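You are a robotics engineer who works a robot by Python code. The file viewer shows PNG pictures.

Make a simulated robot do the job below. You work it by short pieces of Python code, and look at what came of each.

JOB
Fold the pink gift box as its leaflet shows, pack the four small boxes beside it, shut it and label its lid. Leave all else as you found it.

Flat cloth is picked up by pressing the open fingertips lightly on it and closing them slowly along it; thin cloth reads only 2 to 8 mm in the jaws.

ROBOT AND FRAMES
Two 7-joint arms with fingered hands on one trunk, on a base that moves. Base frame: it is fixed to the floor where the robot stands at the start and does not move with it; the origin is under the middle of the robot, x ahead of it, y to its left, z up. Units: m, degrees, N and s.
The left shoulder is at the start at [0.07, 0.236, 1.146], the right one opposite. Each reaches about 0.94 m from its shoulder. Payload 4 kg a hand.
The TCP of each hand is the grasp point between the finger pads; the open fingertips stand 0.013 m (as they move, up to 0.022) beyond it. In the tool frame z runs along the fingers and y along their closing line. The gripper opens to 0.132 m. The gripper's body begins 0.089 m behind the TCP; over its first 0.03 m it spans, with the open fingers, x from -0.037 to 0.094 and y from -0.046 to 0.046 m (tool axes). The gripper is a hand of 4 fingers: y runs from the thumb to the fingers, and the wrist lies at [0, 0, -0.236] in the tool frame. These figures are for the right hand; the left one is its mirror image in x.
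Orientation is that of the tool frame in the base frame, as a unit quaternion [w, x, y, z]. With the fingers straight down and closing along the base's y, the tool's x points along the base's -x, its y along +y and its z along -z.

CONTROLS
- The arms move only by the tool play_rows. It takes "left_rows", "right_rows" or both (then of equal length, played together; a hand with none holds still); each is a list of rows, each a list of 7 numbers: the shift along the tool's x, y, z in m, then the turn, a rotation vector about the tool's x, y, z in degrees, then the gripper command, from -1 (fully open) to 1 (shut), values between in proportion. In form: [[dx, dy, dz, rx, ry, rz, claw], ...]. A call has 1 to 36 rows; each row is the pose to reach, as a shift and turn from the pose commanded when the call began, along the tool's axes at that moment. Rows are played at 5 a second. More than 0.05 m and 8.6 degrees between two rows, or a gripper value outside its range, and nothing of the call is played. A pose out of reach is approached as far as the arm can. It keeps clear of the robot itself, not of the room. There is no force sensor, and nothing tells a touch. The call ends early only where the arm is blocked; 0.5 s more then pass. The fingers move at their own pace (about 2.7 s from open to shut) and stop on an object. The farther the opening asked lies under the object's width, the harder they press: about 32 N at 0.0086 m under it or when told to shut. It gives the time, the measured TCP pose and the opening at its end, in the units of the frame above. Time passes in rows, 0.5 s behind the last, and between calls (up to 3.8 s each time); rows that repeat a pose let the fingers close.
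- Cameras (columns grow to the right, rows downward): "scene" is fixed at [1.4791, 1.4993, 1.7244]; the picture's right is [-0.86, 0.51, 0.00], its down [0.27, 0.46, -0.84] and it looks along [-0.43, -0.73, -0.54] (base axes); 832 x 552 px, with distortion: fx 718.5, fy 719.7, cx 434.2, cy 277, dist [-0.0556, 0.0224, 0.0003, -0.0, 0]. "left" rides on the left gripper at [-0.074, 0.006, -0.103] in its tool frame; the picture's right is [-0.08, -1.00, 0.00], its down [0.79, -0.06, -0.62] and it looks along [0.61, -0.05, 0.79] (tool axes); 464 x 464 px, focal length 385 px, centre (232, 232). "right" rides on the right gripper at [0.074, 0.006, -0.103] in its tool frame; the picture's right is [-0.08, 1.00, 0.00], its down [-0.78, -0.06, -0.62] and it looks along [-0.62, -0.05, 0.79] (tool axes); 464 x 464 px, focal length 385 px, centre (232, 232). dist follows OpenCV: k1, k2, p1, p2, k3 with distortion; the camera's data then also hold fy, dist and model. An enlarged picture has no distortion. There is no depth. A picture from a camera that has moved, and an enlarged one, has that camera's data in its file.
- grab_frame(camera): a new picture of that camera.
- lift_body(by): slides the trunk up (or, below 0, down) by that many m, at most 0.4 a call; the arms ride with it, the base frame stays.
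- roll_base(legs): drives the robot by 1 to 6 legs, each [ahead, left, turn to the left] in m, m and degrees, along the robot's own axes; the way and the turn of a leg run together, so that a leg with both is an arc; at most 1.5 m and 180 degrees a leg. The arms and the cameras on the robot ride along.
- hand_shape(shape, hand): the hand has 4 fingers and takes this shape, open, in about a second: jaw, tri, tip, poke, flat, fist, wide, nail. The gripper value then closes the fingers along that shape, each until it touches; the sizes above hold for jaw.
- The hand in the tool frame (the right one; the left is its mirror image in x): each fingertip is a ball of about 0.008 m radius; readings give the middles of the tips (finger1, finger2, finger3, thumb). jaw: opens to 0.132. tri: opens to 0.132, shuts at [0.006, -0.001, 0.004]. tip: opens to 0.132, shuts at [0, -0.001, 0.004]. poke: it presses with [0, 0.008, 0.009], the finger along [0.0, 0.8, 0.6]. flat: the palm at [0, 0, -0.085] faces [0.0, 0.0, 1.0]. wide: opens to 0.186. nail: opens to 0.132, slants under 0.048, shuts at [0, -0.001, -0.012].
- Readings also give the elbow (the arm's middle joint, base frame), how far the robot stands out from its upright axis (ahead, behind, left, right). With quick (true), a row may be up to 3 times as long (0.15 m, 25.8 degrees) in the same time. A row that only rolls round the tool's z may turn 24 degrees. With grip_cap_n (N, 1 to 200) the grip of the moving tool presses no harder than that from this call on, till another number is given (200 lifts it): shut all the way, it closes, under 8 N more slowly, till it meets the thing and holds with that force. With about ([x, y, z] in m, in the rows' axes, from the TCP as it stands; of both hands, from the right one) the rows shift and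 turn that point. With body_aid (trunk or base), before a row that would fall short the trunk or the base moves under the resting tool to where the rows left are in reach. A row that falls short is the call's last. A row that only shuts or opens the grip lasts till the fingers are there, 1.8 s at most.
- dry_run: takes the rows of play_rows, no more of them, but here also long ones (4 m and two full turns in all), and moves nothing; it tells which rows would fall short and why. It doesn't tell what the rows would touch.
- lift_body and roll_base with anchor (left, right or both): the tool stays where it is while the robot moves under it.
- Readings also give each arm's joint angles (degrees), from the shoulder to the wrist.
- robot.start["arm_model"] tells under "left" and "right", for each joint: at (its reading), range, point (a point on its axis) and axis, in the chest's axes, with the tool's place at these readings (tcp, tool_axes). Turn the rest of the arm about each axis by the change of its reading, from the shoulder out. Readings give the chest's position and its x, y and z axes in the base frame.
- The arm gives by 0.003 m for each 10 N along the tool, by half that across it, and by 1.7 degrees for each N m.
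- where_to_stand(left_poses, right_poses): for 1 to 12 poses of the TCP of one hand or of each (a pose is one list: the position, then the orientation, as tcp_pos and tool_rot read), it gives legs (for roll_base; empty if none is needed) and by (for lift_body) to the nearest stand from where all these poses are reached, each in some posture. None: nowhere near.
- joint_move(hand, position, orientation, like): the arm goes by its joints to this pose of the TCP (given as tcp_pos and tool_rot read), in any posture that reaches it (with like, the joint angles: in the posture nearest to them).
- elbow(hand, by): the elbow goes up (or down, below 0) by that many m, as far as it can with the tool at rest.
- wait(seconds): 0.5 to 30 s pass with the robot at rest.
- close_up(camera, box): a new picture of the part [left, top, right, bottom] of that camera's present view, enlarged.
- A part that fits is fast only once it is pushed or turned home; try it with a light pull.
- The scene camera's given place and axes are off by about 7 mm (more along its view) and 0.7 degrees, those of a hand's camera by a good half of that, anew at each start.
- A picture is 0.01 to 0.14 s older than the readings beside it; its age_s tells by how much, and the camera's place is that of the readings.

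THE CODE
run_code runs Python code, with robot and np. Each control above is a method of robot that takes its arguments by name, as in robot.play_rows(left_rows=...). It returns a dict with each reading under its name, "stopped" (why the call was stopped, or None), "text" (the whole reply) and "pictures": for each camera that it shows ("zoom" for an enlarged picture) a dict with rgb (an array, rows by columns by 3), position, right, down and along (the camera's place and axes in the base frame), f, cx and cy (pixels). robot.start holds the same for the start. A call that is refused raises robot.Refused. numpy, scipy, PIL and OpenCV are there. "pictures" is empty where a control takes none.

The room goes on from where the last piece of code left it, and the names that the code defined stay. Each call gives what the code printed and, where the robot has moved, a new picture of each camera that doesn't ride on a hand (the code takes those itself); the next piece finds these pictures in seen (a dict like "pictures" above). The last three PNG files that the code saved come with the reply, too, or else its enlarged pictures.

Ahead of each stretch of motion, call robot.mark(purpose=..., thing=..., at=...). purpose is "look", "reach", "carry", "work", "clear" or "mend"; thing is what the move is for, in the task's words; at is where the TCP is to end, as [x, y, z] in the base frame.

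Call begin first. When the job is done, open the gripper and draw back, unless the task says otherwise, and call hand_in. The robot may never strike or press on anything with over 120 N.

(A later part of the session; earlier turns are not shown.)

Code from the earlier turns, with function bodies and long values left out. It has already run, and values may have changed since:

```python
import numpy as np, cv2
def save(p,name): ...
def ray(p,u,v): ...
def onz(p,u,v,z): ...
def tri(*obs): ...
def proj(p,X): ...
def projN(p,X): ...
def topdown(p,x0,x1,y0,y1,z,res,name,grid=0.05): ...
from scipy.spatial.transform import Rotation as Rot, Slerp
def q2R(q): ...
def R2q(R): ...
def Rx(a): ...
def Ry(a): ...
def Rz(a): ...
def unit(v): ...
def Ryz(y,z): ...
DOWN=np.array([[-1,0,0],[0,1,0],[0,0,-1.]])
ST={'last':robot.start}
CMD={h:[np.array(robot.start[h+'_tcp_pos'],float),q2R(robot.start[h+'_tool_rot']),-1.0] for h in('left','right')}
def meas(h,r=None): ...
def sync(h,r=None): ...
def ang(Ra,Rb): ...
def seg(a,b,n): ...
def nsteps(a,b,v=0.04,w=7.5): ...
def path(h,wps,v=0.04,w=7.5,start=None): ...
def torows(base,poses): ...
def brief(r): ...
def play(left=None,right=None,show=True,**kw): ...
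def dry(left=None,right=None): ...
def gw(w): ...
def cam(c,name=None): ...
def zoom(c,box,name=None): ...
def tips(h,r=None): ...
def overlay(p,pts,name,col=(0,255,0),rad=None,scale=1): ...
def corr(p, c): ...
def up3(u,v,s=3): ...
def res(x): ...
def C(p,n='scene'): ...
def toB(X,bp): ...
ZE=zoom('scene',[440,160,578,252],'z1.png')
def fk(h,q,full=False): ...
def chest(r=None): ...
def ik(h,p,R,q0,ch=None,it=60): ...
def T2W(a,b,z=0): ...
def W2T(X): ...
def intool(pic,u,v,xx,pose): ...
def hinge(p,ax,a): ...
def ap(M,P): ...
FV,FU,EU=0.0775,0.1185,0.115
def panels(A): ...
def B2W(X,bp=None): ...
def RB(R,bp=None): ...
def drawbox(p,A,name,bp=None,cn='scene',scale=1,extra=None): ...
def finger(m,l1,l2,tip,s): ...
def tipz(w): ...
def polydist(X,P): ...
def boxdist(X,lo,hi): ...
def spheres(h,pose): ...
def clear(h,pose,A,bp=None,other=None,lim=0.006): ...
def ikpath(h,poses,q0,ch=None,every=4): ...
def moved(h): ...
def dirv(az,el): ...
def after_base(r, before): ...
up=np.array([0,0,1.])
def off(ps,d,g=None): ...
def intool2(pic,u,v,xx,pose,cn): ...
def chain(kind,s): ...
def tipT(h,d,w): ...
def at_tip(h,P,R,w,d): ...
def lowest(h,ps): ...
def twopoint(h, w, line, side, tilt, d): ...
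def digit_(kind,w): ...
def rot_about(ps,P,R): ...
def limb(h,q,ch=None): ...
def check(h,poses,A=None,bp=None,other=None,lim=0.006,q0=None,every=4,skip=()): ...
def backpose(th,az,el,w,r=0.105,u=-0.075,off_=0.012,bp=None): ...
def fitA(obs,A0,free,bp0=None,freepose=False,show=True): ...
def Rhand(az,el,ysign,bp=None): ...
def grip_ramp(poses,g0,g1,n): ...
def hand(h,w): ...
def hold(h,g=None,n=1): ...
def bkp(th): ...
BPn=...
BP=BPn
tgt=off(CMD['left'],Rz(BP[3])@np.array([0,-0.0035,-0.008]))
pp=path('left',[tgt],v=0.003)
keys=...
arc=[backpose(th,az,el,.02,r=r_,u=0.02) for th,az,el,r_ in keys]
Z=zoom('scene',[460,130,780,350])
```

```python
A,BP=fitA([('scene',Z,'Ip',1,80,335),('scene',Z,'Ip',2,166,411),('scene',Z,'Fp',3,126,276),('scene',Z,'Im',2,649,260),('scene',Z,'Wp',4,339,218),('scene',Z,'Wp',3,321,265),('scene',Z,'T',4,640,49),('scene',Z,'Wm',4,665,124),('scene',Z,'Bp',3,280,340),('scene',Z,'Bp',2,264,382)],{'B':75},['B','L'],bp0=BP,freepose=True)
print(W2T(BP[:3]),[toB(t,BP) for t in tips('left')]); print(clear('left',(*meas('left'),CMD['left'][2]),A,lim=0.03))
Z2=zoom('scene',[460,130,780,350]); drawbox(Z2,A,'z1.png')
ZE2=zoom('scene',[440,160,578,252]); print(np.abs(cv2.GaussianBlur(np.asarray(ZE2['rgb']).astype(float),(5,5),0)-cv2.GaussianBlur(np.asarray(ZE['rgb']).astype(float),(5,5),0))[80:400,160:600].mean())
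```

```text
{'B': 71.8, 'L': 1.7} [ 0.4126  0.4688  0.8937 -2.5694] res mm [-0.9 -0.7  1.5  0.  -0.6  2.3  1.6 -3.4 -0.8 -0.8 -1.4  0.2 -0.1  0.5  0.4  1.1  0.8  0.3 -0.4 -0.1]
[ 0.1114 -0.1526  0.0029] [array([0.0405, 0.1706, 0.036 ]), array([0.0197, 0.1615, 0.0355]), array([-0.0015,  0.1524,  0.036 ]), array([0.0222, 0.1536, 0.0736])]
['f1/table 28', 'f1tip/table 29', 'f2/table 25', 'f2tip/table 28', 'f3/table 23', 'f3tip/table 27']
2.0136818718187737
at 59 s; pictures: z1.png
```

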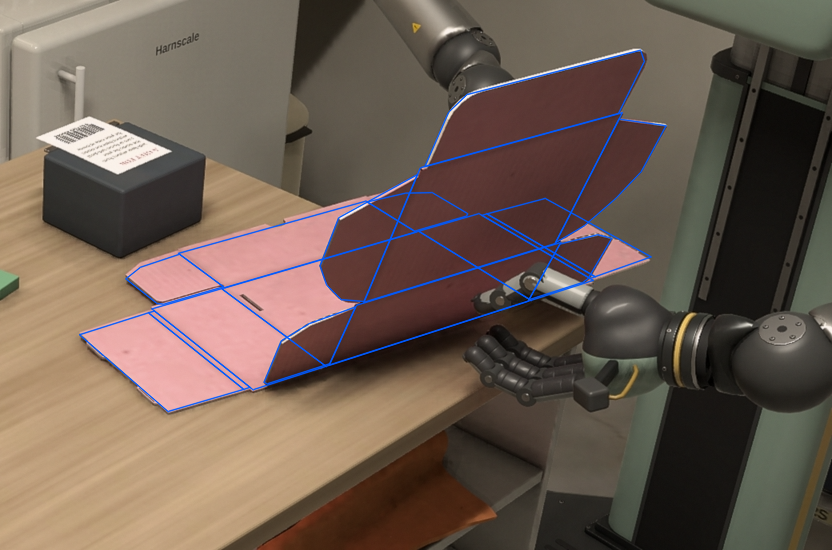

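```python
A={'B':72,'L':1}
def slerpR(Ra,Rb,t): return Slerp([0,1],Rot.from_matrix([Ra,Rb]))(t).as_matrix()
def smooth(h,wps,v=0.045,w=8.2,start=None,gn=None):
    # rounded path through way points (pos,R,grip); rows evenly paced
    from scipy.interpolate import PchipInterpolator
    cur=start or tuple(CMD[h]); K=[cur]
    for p in wps: K.append((np.array(p[0],float),K[-1][1] if p[1] is None else p[1],K[-1][2] if p[2] is None else p[2]))
    s=np.r_[0,np.cumsum([max(np.linalg.norm(b[0]-a[0])/v,ang(a[1],b[1])/w,0.3) for a,b in zip(K,K[1:])])]
    fp=PchipInterpolator(s,[k[0] for k in K]); sl=Slerp(s,Rot.from_matrix([k[1] for k in K]))
    S=np.linspace(0,s[-1],400); P=fp(S); Rs=sl(S); c=np.r_[0,np.cumsum(np.maximum(np.maximum(np.linalg.norm(np.diff(P,axis=0),axis=1)/v,np.degrees((Rs[:-1].inv()*Rs[1:]).magnitude())/w),1e-6))]
    n=int(np.ceil(c[-1]-1e-6)); T=np.interp(np.arange(1,n+1)*c[-1]/n,c,S); T[-1]=s[-1]
    return [(fp(t),sl(t).as_matrix(),float(np.interp(t,s,[k[2] for k in K]))) for t in T]
RL_=RB(Ryz((1,0,0),(0,0,-1)))
holdL=at_tip('left',B2W((0.105,0.03,0.008)),RL_,.132,'f')
Rc=CMD['left'][1]
wl=[(B2W((-0.13,0.24,0.10)),slerpR(Rc,RL_,.28),gw(.04)),(B2W((-0.265,0.13,0.17)),slerpR(Rc,RL_,.6),gw(.07)),(B2W((-0.2,0.02,0.13)),slerpR(Rc,RL_,.85),gw(.11)),(B2W((-0.02,0.025,0.05)),RL_,-1),off(holdL,0.008*up)]
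pl_=smooth('left',wl); print(len(pl_),ang(Rc,RL_))
ql=check('left',pl_,A,other=tuple(CMD['right']),lim=0.018,skip=('f1tip/fl','f2tip/fl','f3tip/fl','thtip/fl'))
def frontpose(th,az,el,w,r=0.058,u=-0.13,off_=0.012):
    t=np.radians(th); P=(u,-(FV+r*np.cos(t)+off_*np.sin(t)),r*np.sin(t)-off_*np.cos(t)); return at_tip('right',B2W(P),Rhand(az,el,+1),w,'f')
FK=np.array([[-10,84,-8,.06,.058,-.131],[0,84,-8,.06,.058,-.131],[25,84,-12,.03,.06,-.131],[50,86,-22,.02,.06,-.125],[75,88,-36,.02,.06,-.105],[100,88,-48,.02,.06,-.098],[140,88,-66,.02,.06,-.098]])
def fp_(th): return frontpose(th,*[np.interp(th,FK[:,0],FK[:,i]) for i in range(1,6)])
ths=list(np.linspace(-10,140,16)); arcF=[fp_(t) for t in ths]
check('right',arcF,[dict(A,F=max(t,0)) for t in ths],other=holdL,lim=0.008,skip=('f1tip/F','f2tip/F','f3tip/F'))
```

```text
20 128.6495027596141
l 0 [  82   63 -110   89    0   48 -118]  []
l 4 [ 117   74 -131  103  -38   55 -158]  []
l 8 [ 137   75 -125  133  -57   44 -160]  []
l 10 [ 136   58 -121  137  -51   39 -155]  ['f1/Wm 13']
l 11 [ 133   47 -118  134  -48   35 -154]  ['f3/Wm 16']
l 12 [ 132   35 -117  130  -48   32 -155]  []
l 16 [ 133    5 -136  106  -37   31 -169] IKERR 0.022 []
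l 17 [ 130    1 -136  102  -39   28 -169] IKERR 0.046 []
l 18 [ 126   -1 -136   97  -42   24 -169] IKERR 0.068 []
l 19 [ 121   -2 -136   92  -43   21 -169] IKERR 0.088 ['f1tip/Op 13', 'f2tip/Op 13', 'f3tip/Op 13', 'f1tip/table 11', 'f2tip/table 11', 'f3tip/table 11', 'thtip/table 12']
r 0 [ 38  67 -87 103   4  39  44]  ['f3/F 2', 'f1/Fm 2', 'f2/Fm 2', 'f3/Fm 3']
r 1 [ 38  68 -86 105   3  39  45]  ['f3/F -8', 'f1/Fm -8', 'f2/Fm -8', 'f3/Fm -4']
r 2 [ 40  71 -86 108   1  37  46]  ['f3/F -6', 'f1/Fm -7', 'f2/Fm -6', 'f3/Fm -2']
r 3 [ 42  73 -85 112  -1  34  47]  ['f3/F -4', 'f1/Fm -5', 'f2/Fm -4', 'f3/Fm -1']
r 4 [ 45  74 -84 115  -6  31  48]  ['f2/F 7', 'f3/F -2', 'f1/Fm -3', 'f2/Fm -2', 'f3/Fm 2']
r 5 [ 49  75 -83 117 -12  28  50]  ['f2/F 6', 'f3/F -1', 'f1/Fm -1', 'f2/Fm -1', 'f3/Fm 4']
r 6 [ 52  75 -82 120 -18  24  52]  ['f2/F 4', 'f3/F 1', 'f1/Fm 0', 'f2/Fm 1', 'f3/Fm 7']
r 7 [ 57  74 -80 121 -26  20  55]  ['f2/F 1', 'f3/F 2', 'f1/Fm 1', 'f2/Fm 2']
r 8 [ 62  71 -79 121 -34  17  58]  ['f2/F 2', 'f3/F 3', 'f1/Fm 3', 'f2/Fm 4']
r 9 [ 66  67 -78 122 -41  13  62]  ['f1/F 8', 'f2/F 4', 'f3/F 5', 'f1/Fm 4']
r 10 [ 70  64 -78 122 -48  10  66]  ['f1/F 7', 'f2/F 6', 'f3/F 6', 'f1/Fm 6']
r 11 [ 74  59 -78 121 -54   7  70]  ['f1/F 8', 'f2/F 7', 'f1/Fm 7']
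r 12 [ 77  55 -78 121 -59   5  74]  []
r 15 [ 84  40 -82 116 -72   0  84]  []
at 59 s; pictures: none, as the robot has not moved
```

```python
RL_=RB(DOWN); wL=.036
holdL=at_tip('left',B2W((-0.005,0.052,0.009)),RL_,wL,'f')
wl=[(B2W((-0.14,0.235,0.10)),slerpR(Rc,RL_,.3),gw(wL)),(B2W((-0.265,0.125,0.17)),slerpR(Rc,RL_,.65),None),(B2W((-0.2,0.01,0.135)),slerpR(Rc,RL_,.9),None),(B2W((-0.03,0.02,0.05)),RL_,None),off(holdL,0.006*up)]
pl_=smooth('left',wl); print(len(pl_),ang(Rc,RL_))
ql=check('left',pl_,A,other=tuple(CMD['right']),lim=0.016,skip=('f1tip/fl','f2tip/fl','f3tip/fl','thtip/fl'))
FK=np.array([[-25,88,-6,.06,.062,-.131],[0,88,-6,.06,.062,-.131],[25,89,-10,.03,.062,-.131],[50,90,-20,.02,.061,-.125],[75,91,-35,.02,.06,-.105],[100,91,-48,.02,.06,-.095],[140,91,-64,.02,.06,-.095]])
st=fp_(-24)
pinw=(CMD['right'][0],CMD['right'][1],gw(.04))
wr=[off(pinw,-0.075*pinw[1][:,2]+B2W((0.005,-0.02,0))-BP[:3]),(B2W((-0.215,-0.165,-0.06)),slerpR(pinw[1],st[1],.7),gw(.06)),st]
pr=smooth('right',wr,start=pinw,v=0.035); print(len(pr))
qr=check('right',pr,A,other=holdL,lim=0.01)
ths=list(np.linspace(-10,139,16)); arcF=[fp_(t) for t in ths]
check('right',arcF,[dict(A,F=max(t,0)) for t in ths],other=holdL,lim=0.008,skip=('f1tip/F','f2tip/F','f3tip/F','f1/F','f2/F','f3/F'),q0=qr)
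d=dry(left=pl_)
```

```text
17 79.79178149754662
l 0 [  82   65 -110   93   -2   43 -115]  []
l 4 [ 111   88 -112  123  -49   32 -127]  []
l 7 [  73   73  -44  140  -80   30 -104] IKERR 0.024 []
l 8 [ 97  60 -68 140 -80  28 -92] IKERR 0.028 []
l 9 [102  47 -74 140 -80  23 -82] IKERR 0.012 []
l 12 [108  23 -93 116 -80  16 -90]  []
l 16 [ 101    8 -108   76  -76   15 -118]  ['f1/B 14', 'f2/B 14', 'f3/B 14', 'f1tip/table 10', 'f2tip/table 10', 'f3tip/table 10', 'thtip/table 11']
9
r 0 [ 17  68 -94 136  31   6  23]  []
r 4 [ 22  79 -91 122  21  31  35]  []
r 8 [ 38  63 -86  97   1  46  42]  []
r 0 [ 38  65 -85  99   0  46  43]  []
r 4 [ 46  72 -84 110  -9  38  46]  []
r 8 [ 63  70 -79 119 -35  21  55]  []
r 12 [ 77  54 -79 119 -58   8  70]  []
r 15 [ 83  42 -82 115 -69   2  78]  []
left hand would fall short: row 8, 9, 10, 11 (row 8: joint 4 at its end (1 is at the shoulder); short by 0.028 m and 4.0 degrees; another posture of the arm reaches the last pose; with body_aid the robot looks for a place from which the rows are in reach)
left fingertips at the last pose, as now bent (base frame): [[0.429, 0.51, 0.909], [0.406, 0.511, 0.909], [0.383, 0.512, 0.909], [0.405, 0.473, 0.91]]
at 59 s; pictures: scene
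```

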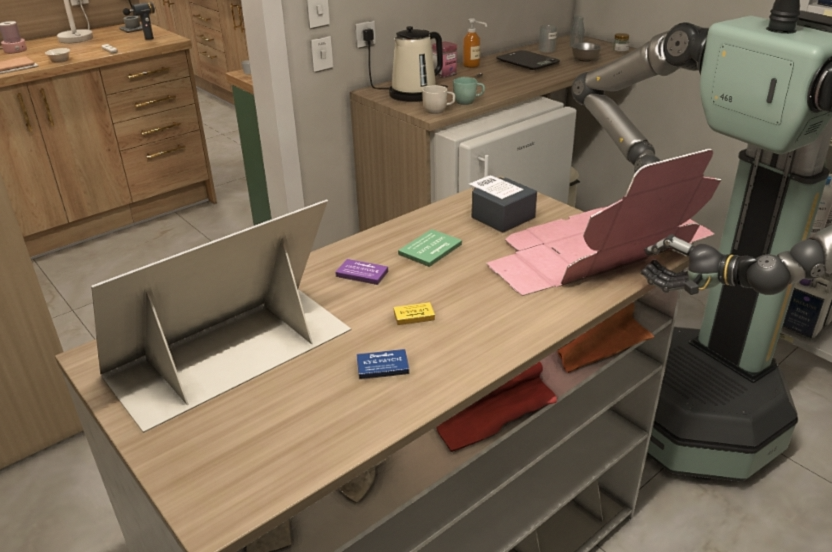

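```python
for uu,zz,f2 in((-0.228,0.165,.65),(-0.222,0.185,.75)):
    wl=[(B2W((-0.12,0.235,0.11)),slerpR(Rc,RL_,.35),gw(wL)),(B2W((uu,0.135,zz)),slerpR(Rc,RL_,f2),None),(B2W((uu+0.02,0.045,zz-0.02)),slerpR(Rc,RL_,.9),None),(B2W((-0.04,0.018,0.06)),RL_,None),off(holdL,0.006*up)]
    pl_=smooth('left',wl); print(len(pl_))
    ql=check('left',pl_,A,other=tuple(CMD['right']),lim=0.014,skip=('f1tip/fl','f2tip/fl','f3tip/fl','thtip/fl'),every=99)
    d=dry(left=pl_)
```

```text
16
l 0 [  84   65 -110   93   -3   43 -115]  []
l 15 [ 108    6 -120   79  -65   23 -113]  ['f1/B 14', 'f2/B 14', 'f3/B 14', 'f1tip/table 10', 'f2tip/table 10', 'f3tip/table 10', 'thtip/table 11']
every row is in reach
left fingertips at the last pose, as now bent (base frame): [[0.429, 0.51, 0.909], [0.406, 0.511, 0.909], [0.383, 0.512, 0.909], [0.405, 0.473, 0.91]]
16
l 0 [  84   65 -110   93   -3   43 -115]  []
l 8 [ 129   49 -102  137  -67   28  -88]  ['f1/Wm 12', 'f1tip/Wm 12']
l 15 [ 109    5 -122   80  -63   24 -112]  ['f1/B 14', 'f2/B 14', 'f3/B 14', 'f1tip/table 10', 'f2tip/table 10', 'f3tip/table 10', 'thtip/table 11']
every row is in reach
left fingertips at the last pose, as now bent (base frame): [[0.429, 0.51, 0.909], [0.406, 0.511, 0.909], [0.383, 0.512, 0.909], [0.405, 0.473, 0.91]]
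at 59 s; pictures: scene
```

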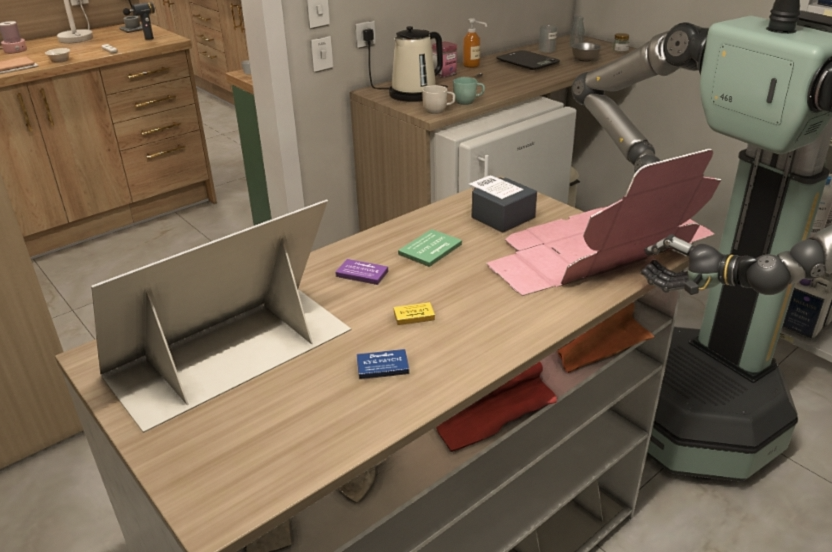

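```python
uu,zz,f2=(-0.228,0.165,.65)
wl=[(B2W((-0.12,0.235,0.11)),slerpR(Rc,RL_,.35),gw(wL)),(B2W((uu,0.135,zz)),slerpR(Rc,RL_,f2),None),(B2W((uu+0.02,0.045,zz-0.02)),slerpR(Rc,RL_,.9),None),(B2W((-0.04,0.018,0.06)),RL_,None),off(holdL,0.012*up)]
pl_=smooth('left',wl)+[off(holdL,z*up) for z in(0.003,-0.002,-0.005)]
robot.mark(purpose='reach',thing='pink gift box floor',at=holdL[0].tolist())
r=play(left=pl_); print([toB(t,BP) for t in tips('left')])
robot.mark(purpose='reach',thing='pink gift box front wall',at=st[0].tolist())
r=play(right=hold('right',gw(.04)),show=False); print(r['right_grip_width'])
Z=zoom('scene',[460,110,780,330]); drawbox(Z,A,'z1.png',extra=np.r_[tips('right'),tips('left')])
R2=cam('right'); drawbox(R2,A,'r.png',cn='right',scale=2,extra=tips('right'))
```

```text
t=63.1 stopped=None
 left p=[0.4079 0.4893 0.9076] err=[-0.9 -5.7  4.9] 0.3deg w=0.0363 j=[107.2, 5.7, -119.3, 80.0, -65.4, 21.2, -112.1] el=[0.2229, 0.698, 1.3149]
 right p=[0.1574 0.4415 0.8915] err=[-0.4 -0.  -2.2] 0.4deg w=0.0000 j=[18.0, 62.3, -92.9, 133.2, 30.0, 2.9, 23.3] el=[-0.0002, -0.091, 1.0435]
[array([0.0169, 0.0462, 0.0085]), array([-0.0055,  0.046 ,  0.0082]), array([-0.0291,  0.0463,  0.0085]), array([-0.0065, -0.0071,  0.0106])]
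0.0396
at 66 s; pictures: scene, z1.png, r.png
```

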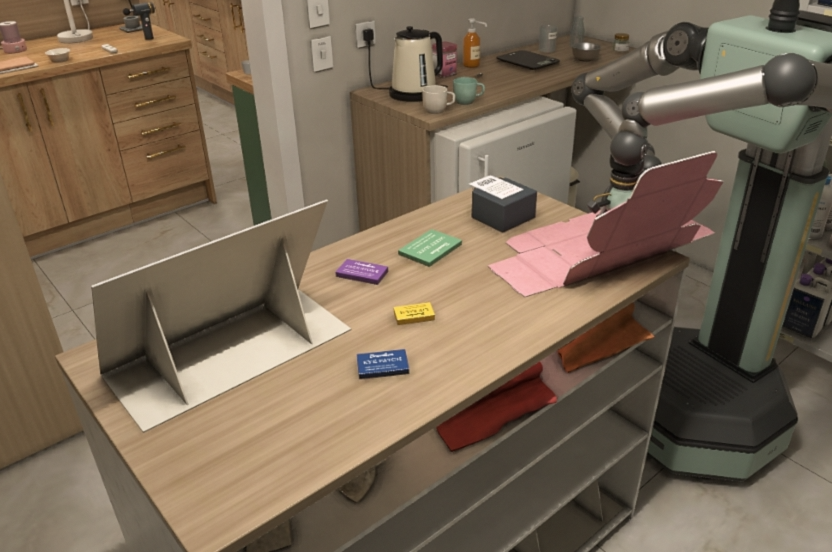

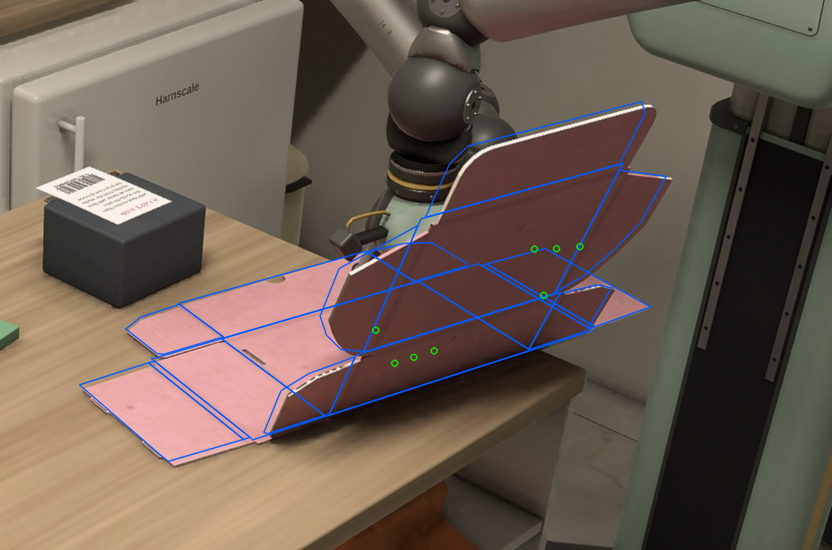

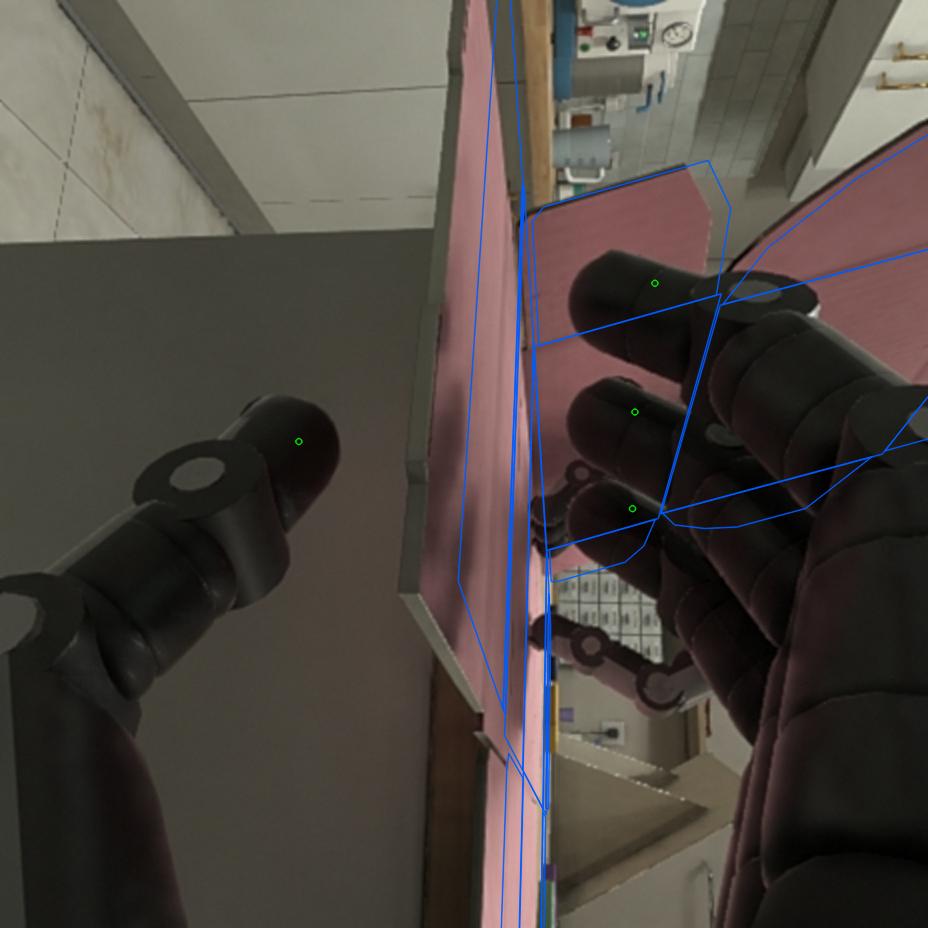

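```python
BP[:2]+=Rz(BP[3])[:2,:2]@np.array([-0.001,0.002]); A['B']=69
st=fp_(-24); pinw=tuple(CMD['right'])
wr=[off(pinw,-0.075*pinw[1][:,2]+B2W((0.005,-0.02,0))-BP[:3]),(B2W((-0.215,-0.165,-0.06)),slerpR(pinw[1],st[1],.7),gw(.06)),st]
pr=smooth('right',wr,v=0.035)
r=play(right=pr); print([toB(t,BP) for t in tips('right')],[W2T(t) for t in tips('right')])
R2=cam('right'); drawbox(R2,A,'r.png',cn='right',scale=2,extra=tips('right'))
```

```text
t=68.0 stopped=None
 left p=[0.4078 0.4893 0.9077] err=[-1.  -5.7  5. ] 0.4deg w=0.0357 j=[107.3, 5.8, -119.3, 80.2, -65.5, 21.1, -112.0] el=[0.2236, 0.7015, 1.3121]
 right p=[0.2719 0.341  0.8197] err=[-2.4  2.3 -0.6] 0.1deg w=0.0591 j=[37.4, 62.8, -86.4, 98.0, 1.3, 44.9, 41.8] el=[0.06, -0.0884, 1.0808]
[array([-0.1569, -0.1269, -0.0368]), array([-0.1336, -0.1268, -0.0361]), array([-0.1107, -0.128 , -0.0363]), array([-0.1332, -0.1366, -0.1134])] [array([-0.0699, -0.2401, -0.0339]), array([-0.0471, -0.2451, -0.0331]), array([-0.025 , -0.2513, -0.0334]), array([-0.0489, -0.2547, -0.1105])]
at 68 s; pictures: scene, r.png
```

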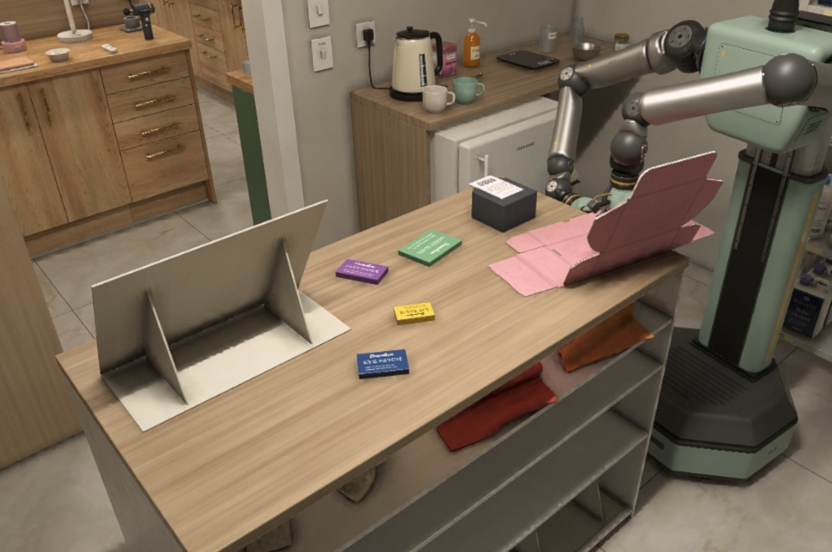

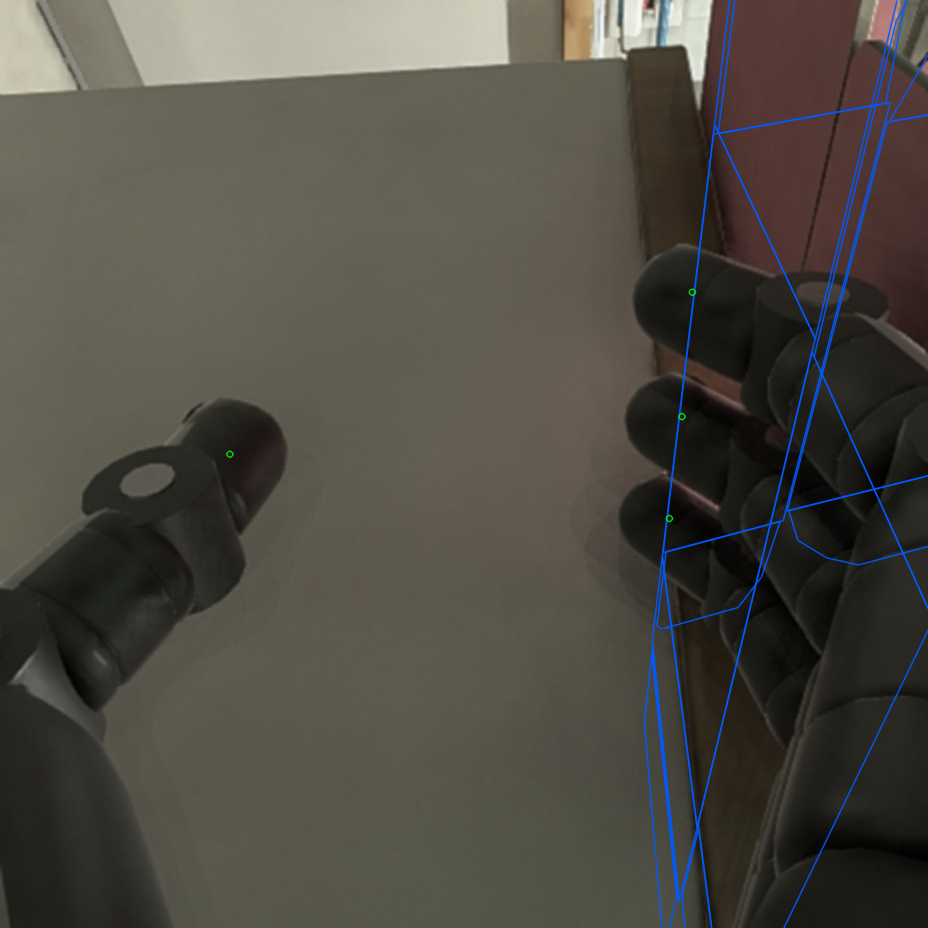

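```python
Lm=(*meas('left'),CMD['left'][2])
for dv in(0,0.015,0.022): print(dv,clear('left',off(Lm,B2W((0,dv,0))-BP[:3]),dict(A,F=142),lim=0.012))
```

```text
0 ['f1tip/floor 1', 'f2tip/floor 1', 'f3tip/floor 1', 'thtip/floor 2', 'th/F -6', 'f1tip/table 4', 'f2tip/table 4', 'f3tip/table 4', 'thtip/table 5']
0.015 ['f1tip/floor 1', 'f2tip/floor 1', 'f3tip/floor 1', 'thtip/floor 2', 'th/F 1', 'f1/B 7', 'f1tip/B 10', 'f2/B 6', 'f2tip/B 10', 'f3/B 6', 'f3tip/B 10', 'f1tip/table 4', 'f2tip/table 4', 'f3tip/table 4', 'thtip/table 5']
0.022 ['f1tip/floor 1', 'f2tip/floor 1', 'f3tip/floor 1', 'thtip/floor 2', 'th/F 8', 'f1/B -0', 'f1tip/B 4', 'f2/B -0', 'f2tip/B 4', 'f3/B -0', 'f3tip/B 3', 'f1tip/table 4', 'f2tip/table 4', 'f3tip/table 4', 'thtip/table 5']
at 68 s; pictures: none, as the robot has not moved
```

```python
dv=B2W((0,0.016,0))-BP[:3]; c0=tuple(CMD['left']); g=gw(.022)
pl_=[off(c0,0.008*up,g),off(c0,0.009*up+dv,g),off(c0,0.004*up+dv,g),off(c0,dv-0.001*up,g)]
robot.mark(purpose='mend',thing='pink gift box floor',at=pl_[-1][0].tolist())
r=play(left=pl_); print([toB(t,BP) for t in tips('left')]); Lm=(*meas('left'),CMD['left'][2]); print(clear('left',Lm,dict(A,F=142),lim=0.008))
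ths=[-12,-3,6,15,24,33,42,52,62,72,82,92,102,112,122,131,138]; arcF=[fp_(t) for t in ths]
robot.mark(purpose='work',thing='pink gift box front wall',at=arcF[-1][0].tolist())
r=play(right=arcF); print([toB(t,BP) for t in tips('right')])
R2=cam('right'); drawbox(R2,dict(A,F=138),'r.png',cn='right',scale=2,extra=tips('right'))
Z=zoom('scene',[470,170,654,292]); drawbox(Z,dict(A,F=138),'z1.png',extra=np.r_[tips('right'),tips('left')])
```

```text
t=69.3 stopped=None
 left p=[0.4058 0.5083 0.9071] err=[-3.7 -2.7  5.4] 0.3deg w=0.0221 j=[107.5, 7.8, -119.7, 81.7, -65.5, 20.7, -112.7] el=[0.2246, 0.7107, 1.3155]
 right p=[0.2706 0.3408 0.8213] err=[-3.7  2.1  1. ] 0.2deg w=0.0591 j=[37.4, 62.7, -86.4, 98.0, 1.3, 44.8, 41.7] el=[0.06, -0.0884, 1.0808]
[array([0.0153, 0.0544, 0.0101]), array([-0.0078,  0.0537,  0.0089]), array([-0.0304,  0.054 ,  0.0088]), array([-0.0072,  0.0196,  0.0117])]
['f1tip/floor 1', 'f2tip/floor 0', 'f3tip/floor 0', 'thtip/floor 1', 'th/F 7', 'f1/B 7', 'f2/B 7', 'f3/B 7', 'f1tip/table 3', 'f2tip/table 3', 'f3tip/table 3', 'thtip/table 4']
t=73.2 stopped=None
 left p=[0.4066 0.5086 0.9073] err=[-2.9 -2.4  5.6] 0.2deg w=0.0226 j=[107.7, 8.1, -119.6, 82.0, -65.4, 20.7, -112.7] el=[0.2236, 0.7115, 1.3148]
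 right p=[0.3152 0.414  0.9407] err=[ 0.8 -1.9  1.6] 0.2deg w=0.0200 j=[83.7, 42.4, -82.1, 116.1, -68.7, 2.4, 79.2] el=[0.2113, 0.0078, 1.2012]
[array([-0.1175, -0.044 ,  0.0505]), array([-0.0939, -0.0428,  0.0511]), array([-0.0709, -0.0434,  0.0513]), array([-0.0931, -0.0767,  0.0355])]
at 73 s; pictures: scene, r.png, z1.png
```

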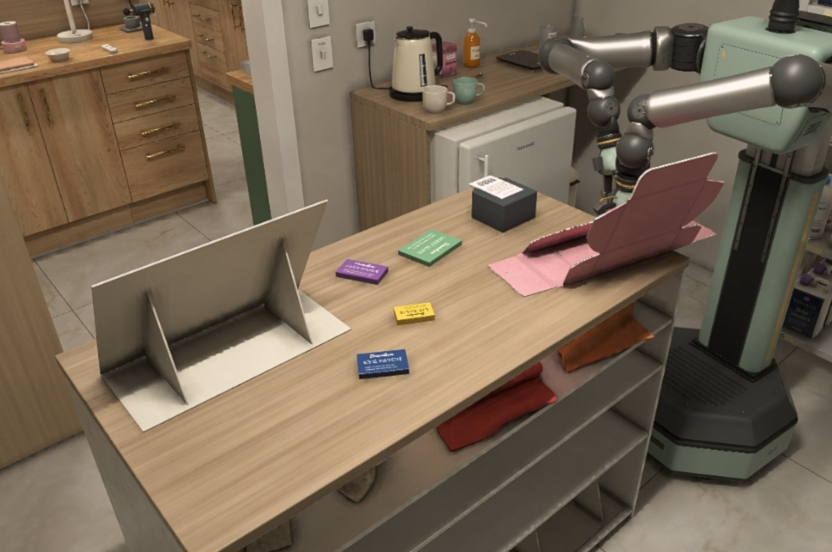

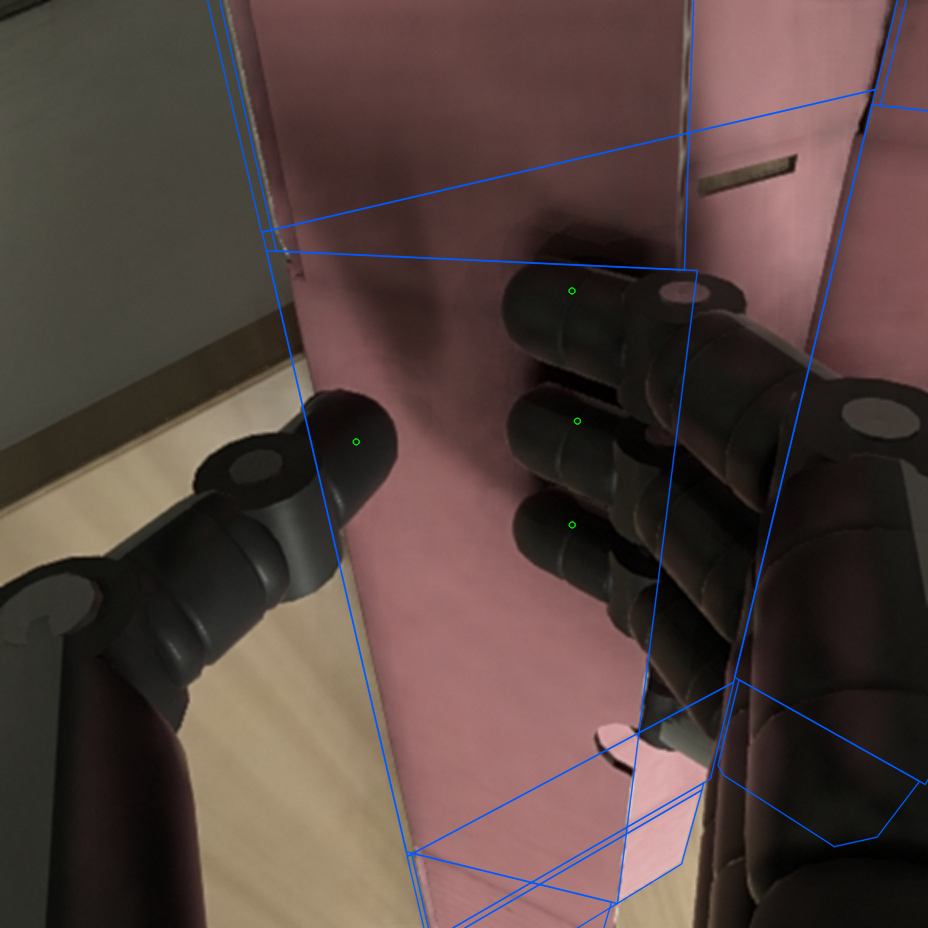

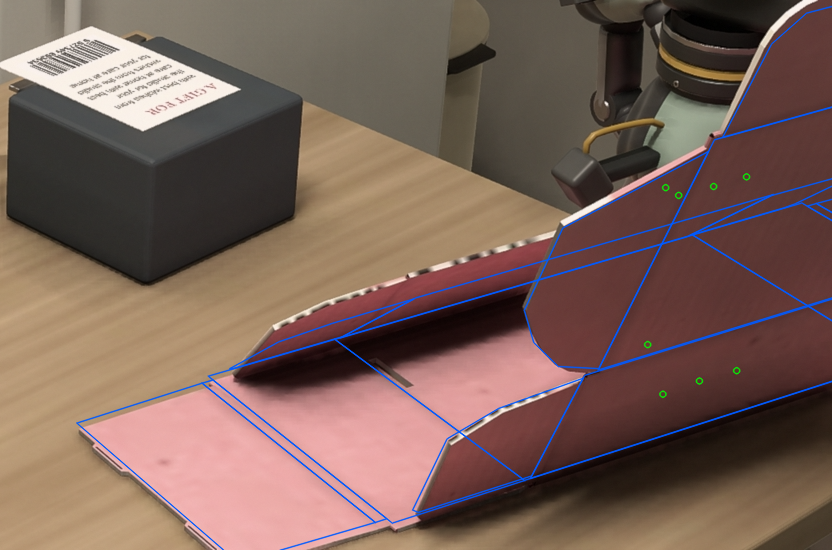

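```python
A,BP=fitA([('scene',Z,'Ip',1,79,431),('scene',Z,'Op',1,209,385),('scene',Z,'Op',2,398,530),('scene',Z,'Fp',3,274,330),('scene',Z,'Fp',2,238,378),('scene',Z,'Fp',4,328,305),('scene',Z,'Wp',4,561,224),('scene',Z,'Wp',3,523,305),('scene',Z,'Bp',3,449,439),('scene',Z,'Bp',2,416,510)],dict(A,F=132),['B','L','F'],freepose=True)
print([toB(t,BP) for t in tips('right')],clear('right',(*meas('right'),CMD['right'][2]),A,other=Lm,lim=0.01)); print(clear('left',Lm,dict(A,F=142),lim=0.008))
```

```text
{'B': 73.6, 'L': -3.2, 'F': 128.0} [ 0.4136  0.4763  0.8937 -2.2271] res mm [ 0.8 -0.3  1.4 -1.2  0.2  0.1  0.5 -0.4 -3.  -2.5 -0.8  0.8  0.1 -0.5  0.   0.6 -0.5 -0.4  1.1  3.3]
[array([-0.1195, -0.0488,  0.0505]), array([-0.0959, -0.0477,  0.0511]), array([-0.0729, -0.0485,  0.0513]), array([-0.0952, -0.0816,  0.0355])] ['f1/F 8', 'f1tip/F 1', 'f2/F 7', 'f2tip/F -0', 'f3/F 7', 'f3tip/F -0', 'f1/Fm 7', 'f1tip/Fm -0']
['f1tip/floor 1', 'f2tip/floor 0', 'f3tip/floor 0', 'thtip/floor 1', 'th/F 3', 'f1tip/table 3', 'f2tip/table 3', 'f3tip/table 3', 'thtip/table 4']
at 73 s; pictures: none, as the robot has not moved
```

```python
def about(ps,P,ax,a,turn=1.0):
    P=B2W(P); ax=Rz(BP[3])@unit(ax); R=Rot.from_rotvec(ax*np.radians(a)).as_matrix(); R2=Rot.from_rotvec(ax*np.radians(a*turn)).as_matrix()
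    return (P+R@(ps[0]-P),R2@ps[1],ps[2])
c0=tuple(CMD['right'])
pp=[about(c0,(0,-FV,0),(-1,0,0),a,0.4) for a in(5,10,14)]
robot.mark(purpose='work',thing='pink gift box front wall',at=pp[-1][0].tolist())
r=play(right=pp); print([toB(t,BP) for t in tips('right')])
Z=zoom('scene',[470,170,654,292]); drawbox(Z,dict(A,F=141),'z1.png',extra=np.r_[tips('right'),tips('left')])
R2=cam('right'); drawbox(R2,dict(A,F=141),'r.png',cn='right',scale=2,extra=tips('right'))
```

```text
t=74.3 stopped=None
 left p=[0.4071 0.509  0.906 ] err=[-2.4 -2.   4.3] 0.7deg w=0.0220 j=[107.7, 9.0, -119.4, 82.2, -65.0, 20.7, -113.0] el=[0.2235, 0.7183, 1.3118]
 right p=[0.3162 0.4205 0.9417] err=[ 1.3 -6.   7.1] 1.1deg w=0.0185 j=[88.4, 37.4, -85.7, 114.2, -71.6, 2.5, 83.1] el=[0.2286, 0.0356, 1.2178]
[array([-0.1184, -0.0448,  0.0492]), array([-0.0958, -0.0451,  0.0499]), array([-0.0716, -0.0456,  0.0493]), array([-0.0945, -0.076 ,  0.0378])]
at 74 s; pictures: scene, z1.png, r.png
```

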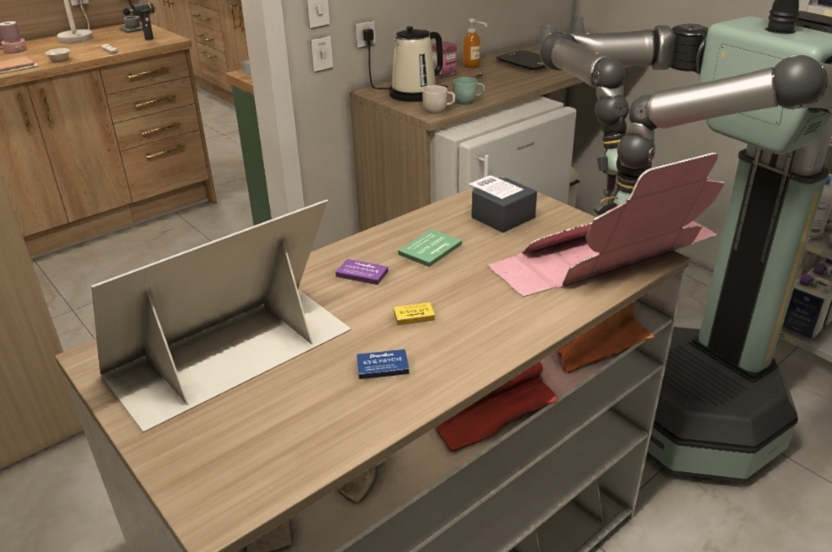

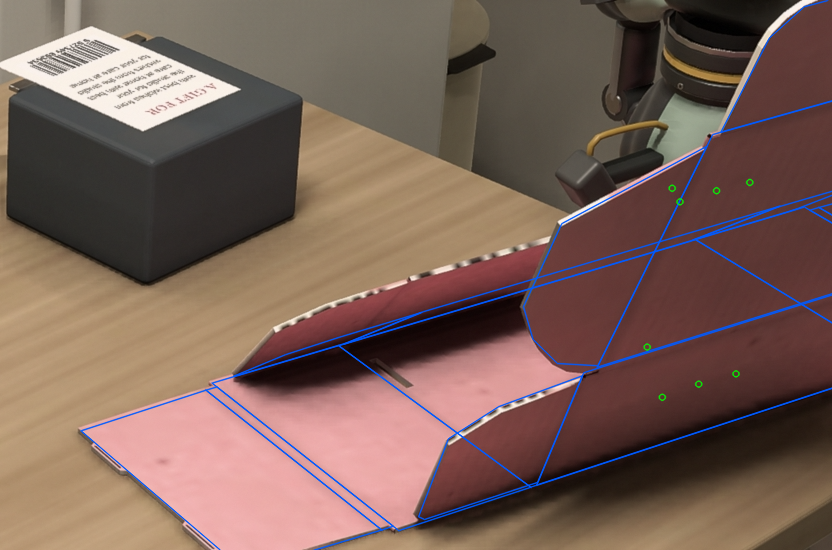

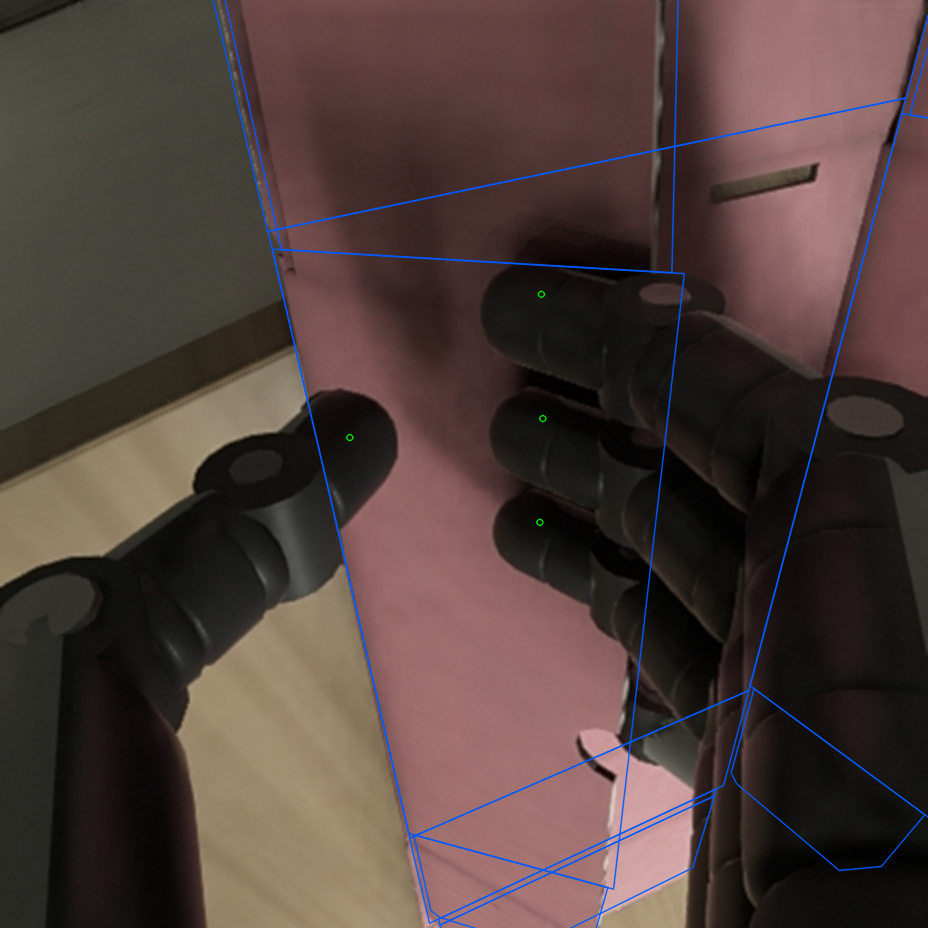

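```python
Lm=(*meas('left'),CMD['left'][2]); Rm_=(*meas('right'),CMD['right'][2])
print(r['left_fingertips'],r['right_fingertips']); print(clear('right',Rm_,A,other=Lm,lim=0.03)); print(clear('left',Lm,dict(A,F=131),lim=0.02))
X,ra=limb('left',r['left_joint angles']);Y,rb=limb('right',r['right_joint angles']); print((np.linalg.norm(X[:,None]-Y[None],axis=2)-ra[:,None]-rb[None]).min())
L2=cam('left'); drawbox(L2,dict(A,F=130),'l.png',cn='left',scale=2,extra=tips('left'))
```

```text
[[-0.0238, 0.0189, 0.0057], [0.0004, 0.0178, 0.0055], [0.0235, 0.0189, 0.0054], [-0.0006, -0.0205, 0.0036]] [[0.0231, 0.0143, 0.0043], [0.0005, 0.0141, 0.0037], [-0.0237, 0.0132, 0.0042], [-0.0005, -0.0191, 0.0032]]
['thtip/floor 29', 'f1/F 1', 'f1tip/F -4', 'f2/F 1', 'f2tip/F -6', 'f3/F 1', 'f3tip/F -6', 'thtip/F 14', 'f1/Fm 2', 'f1tip/Fm -6', 'f2/Fm 13', 'f2tip/Fm 12', 'thtip/Fm 21']
['f1/floor 13', 'f1tip/floor -1', 'f2/floor 13', 'f2tip/floor -1', 'f3/floor 13', 'f3tip/floor -1', 'th/floor 18', 'thtip/floor 0', 'th/F 11', 'f1/B 9', 'f1tip/B 15', 'f2/B 9', 'f2tip/B 15', 'f3/B 9', 'f3tip/B 15', 'f1/L 19', 'f2/L 19', 'f3/L 19', 'f1/table 16', 'f1tip/table 2', 'f2/table 16', 'f2tip/table 2', 'f3/table 16', 'f3tip/table 2', 'thtip/table 3']
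0.09535626079685093
at 74 s; pictures: l.png
```

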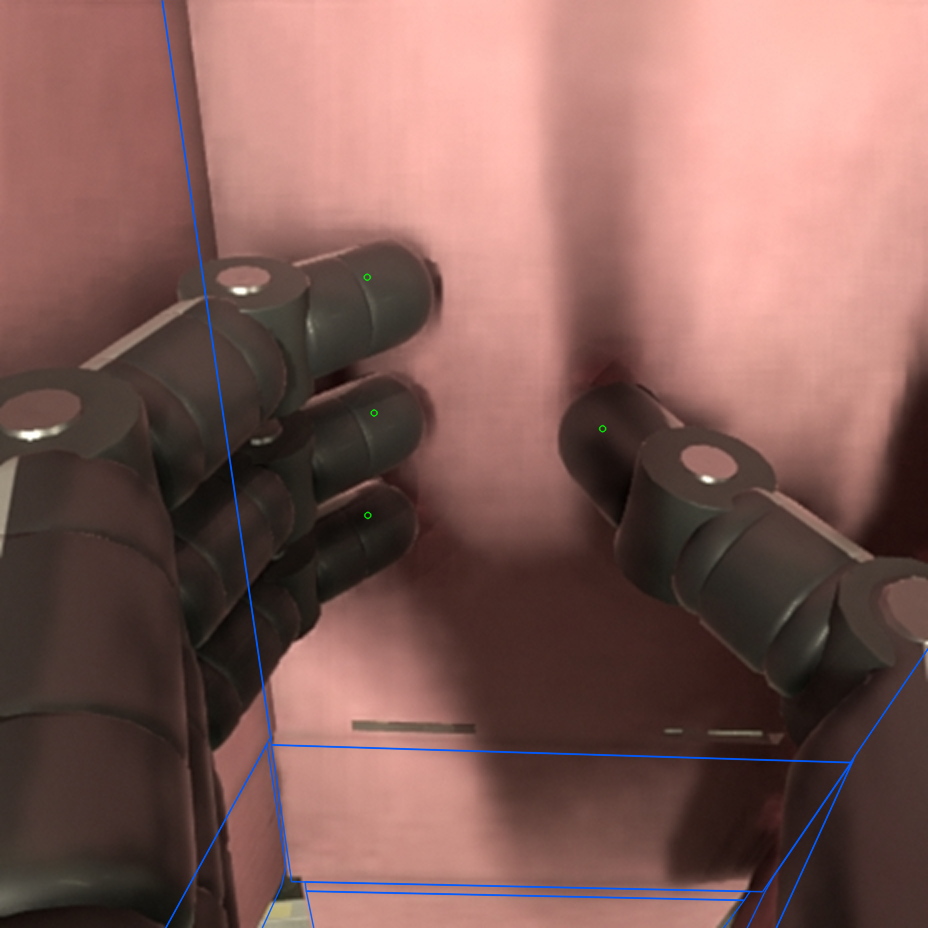

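```python
robot.mark(purpose='work',thing='pink gift box front wall',at=CMD['right'][0].tolist())
r=robot.wait(seconds=7); ST['last']=r
arc=[fp_(t) for t in(122,110,98,86,74,62,52)]
check('right',arc,[dict(A,F=t) for t in(122,110,98,86,74,62,52)],other=Lm,lim=0.008,skip=('f1tip/F','f2tip/F','f3tip/F','f1/F','f2/F','f3/F'),every=99)
robot.mark(purpose='clear',thing='pink gift box front wall',at=arc[-1][0].tolist())
r=play(right=path('right',arc,v=0.045,w=8.3))
Z=zoom('scene',[470,170,654,292]); drawbox(Z,dict(A,F=75),'z1.png',extra=np.r_[tips('right'),tips('left')])
R2=cam('right'); drawbox(R2,dict(A,F=75),'r.png',cn='right',scale=2,extra=tips('right'))
```

```text
r 0 [ 83  48 -83 117 -62   5  75]  []
r 6 [ 56  72 -83 117 -21  28  51]  []
t=83.6 stopped=None
 left p=[0.4076 0.5046 0.907 ] err=[-1.9 -6.4  5.3] 0.5deg w=0.0222 j=[107.5, 8.2, -119.4, 81.9, -65.0, 20.7, -112.8] el=[0.2189, 0.7152, 1.3146]
 right p=[0.2846 0.346  0.9187] err=[-0.4  0.5 -0.7] 0.3deg w=0.0193 j=[55.7, 72.5, -83.4, 117.2, -20.2, 27.9, 50.4] el=[0.054, -0.1131, 1.1517]
at 84 s; pictures: scene, z1.png, r.png
```

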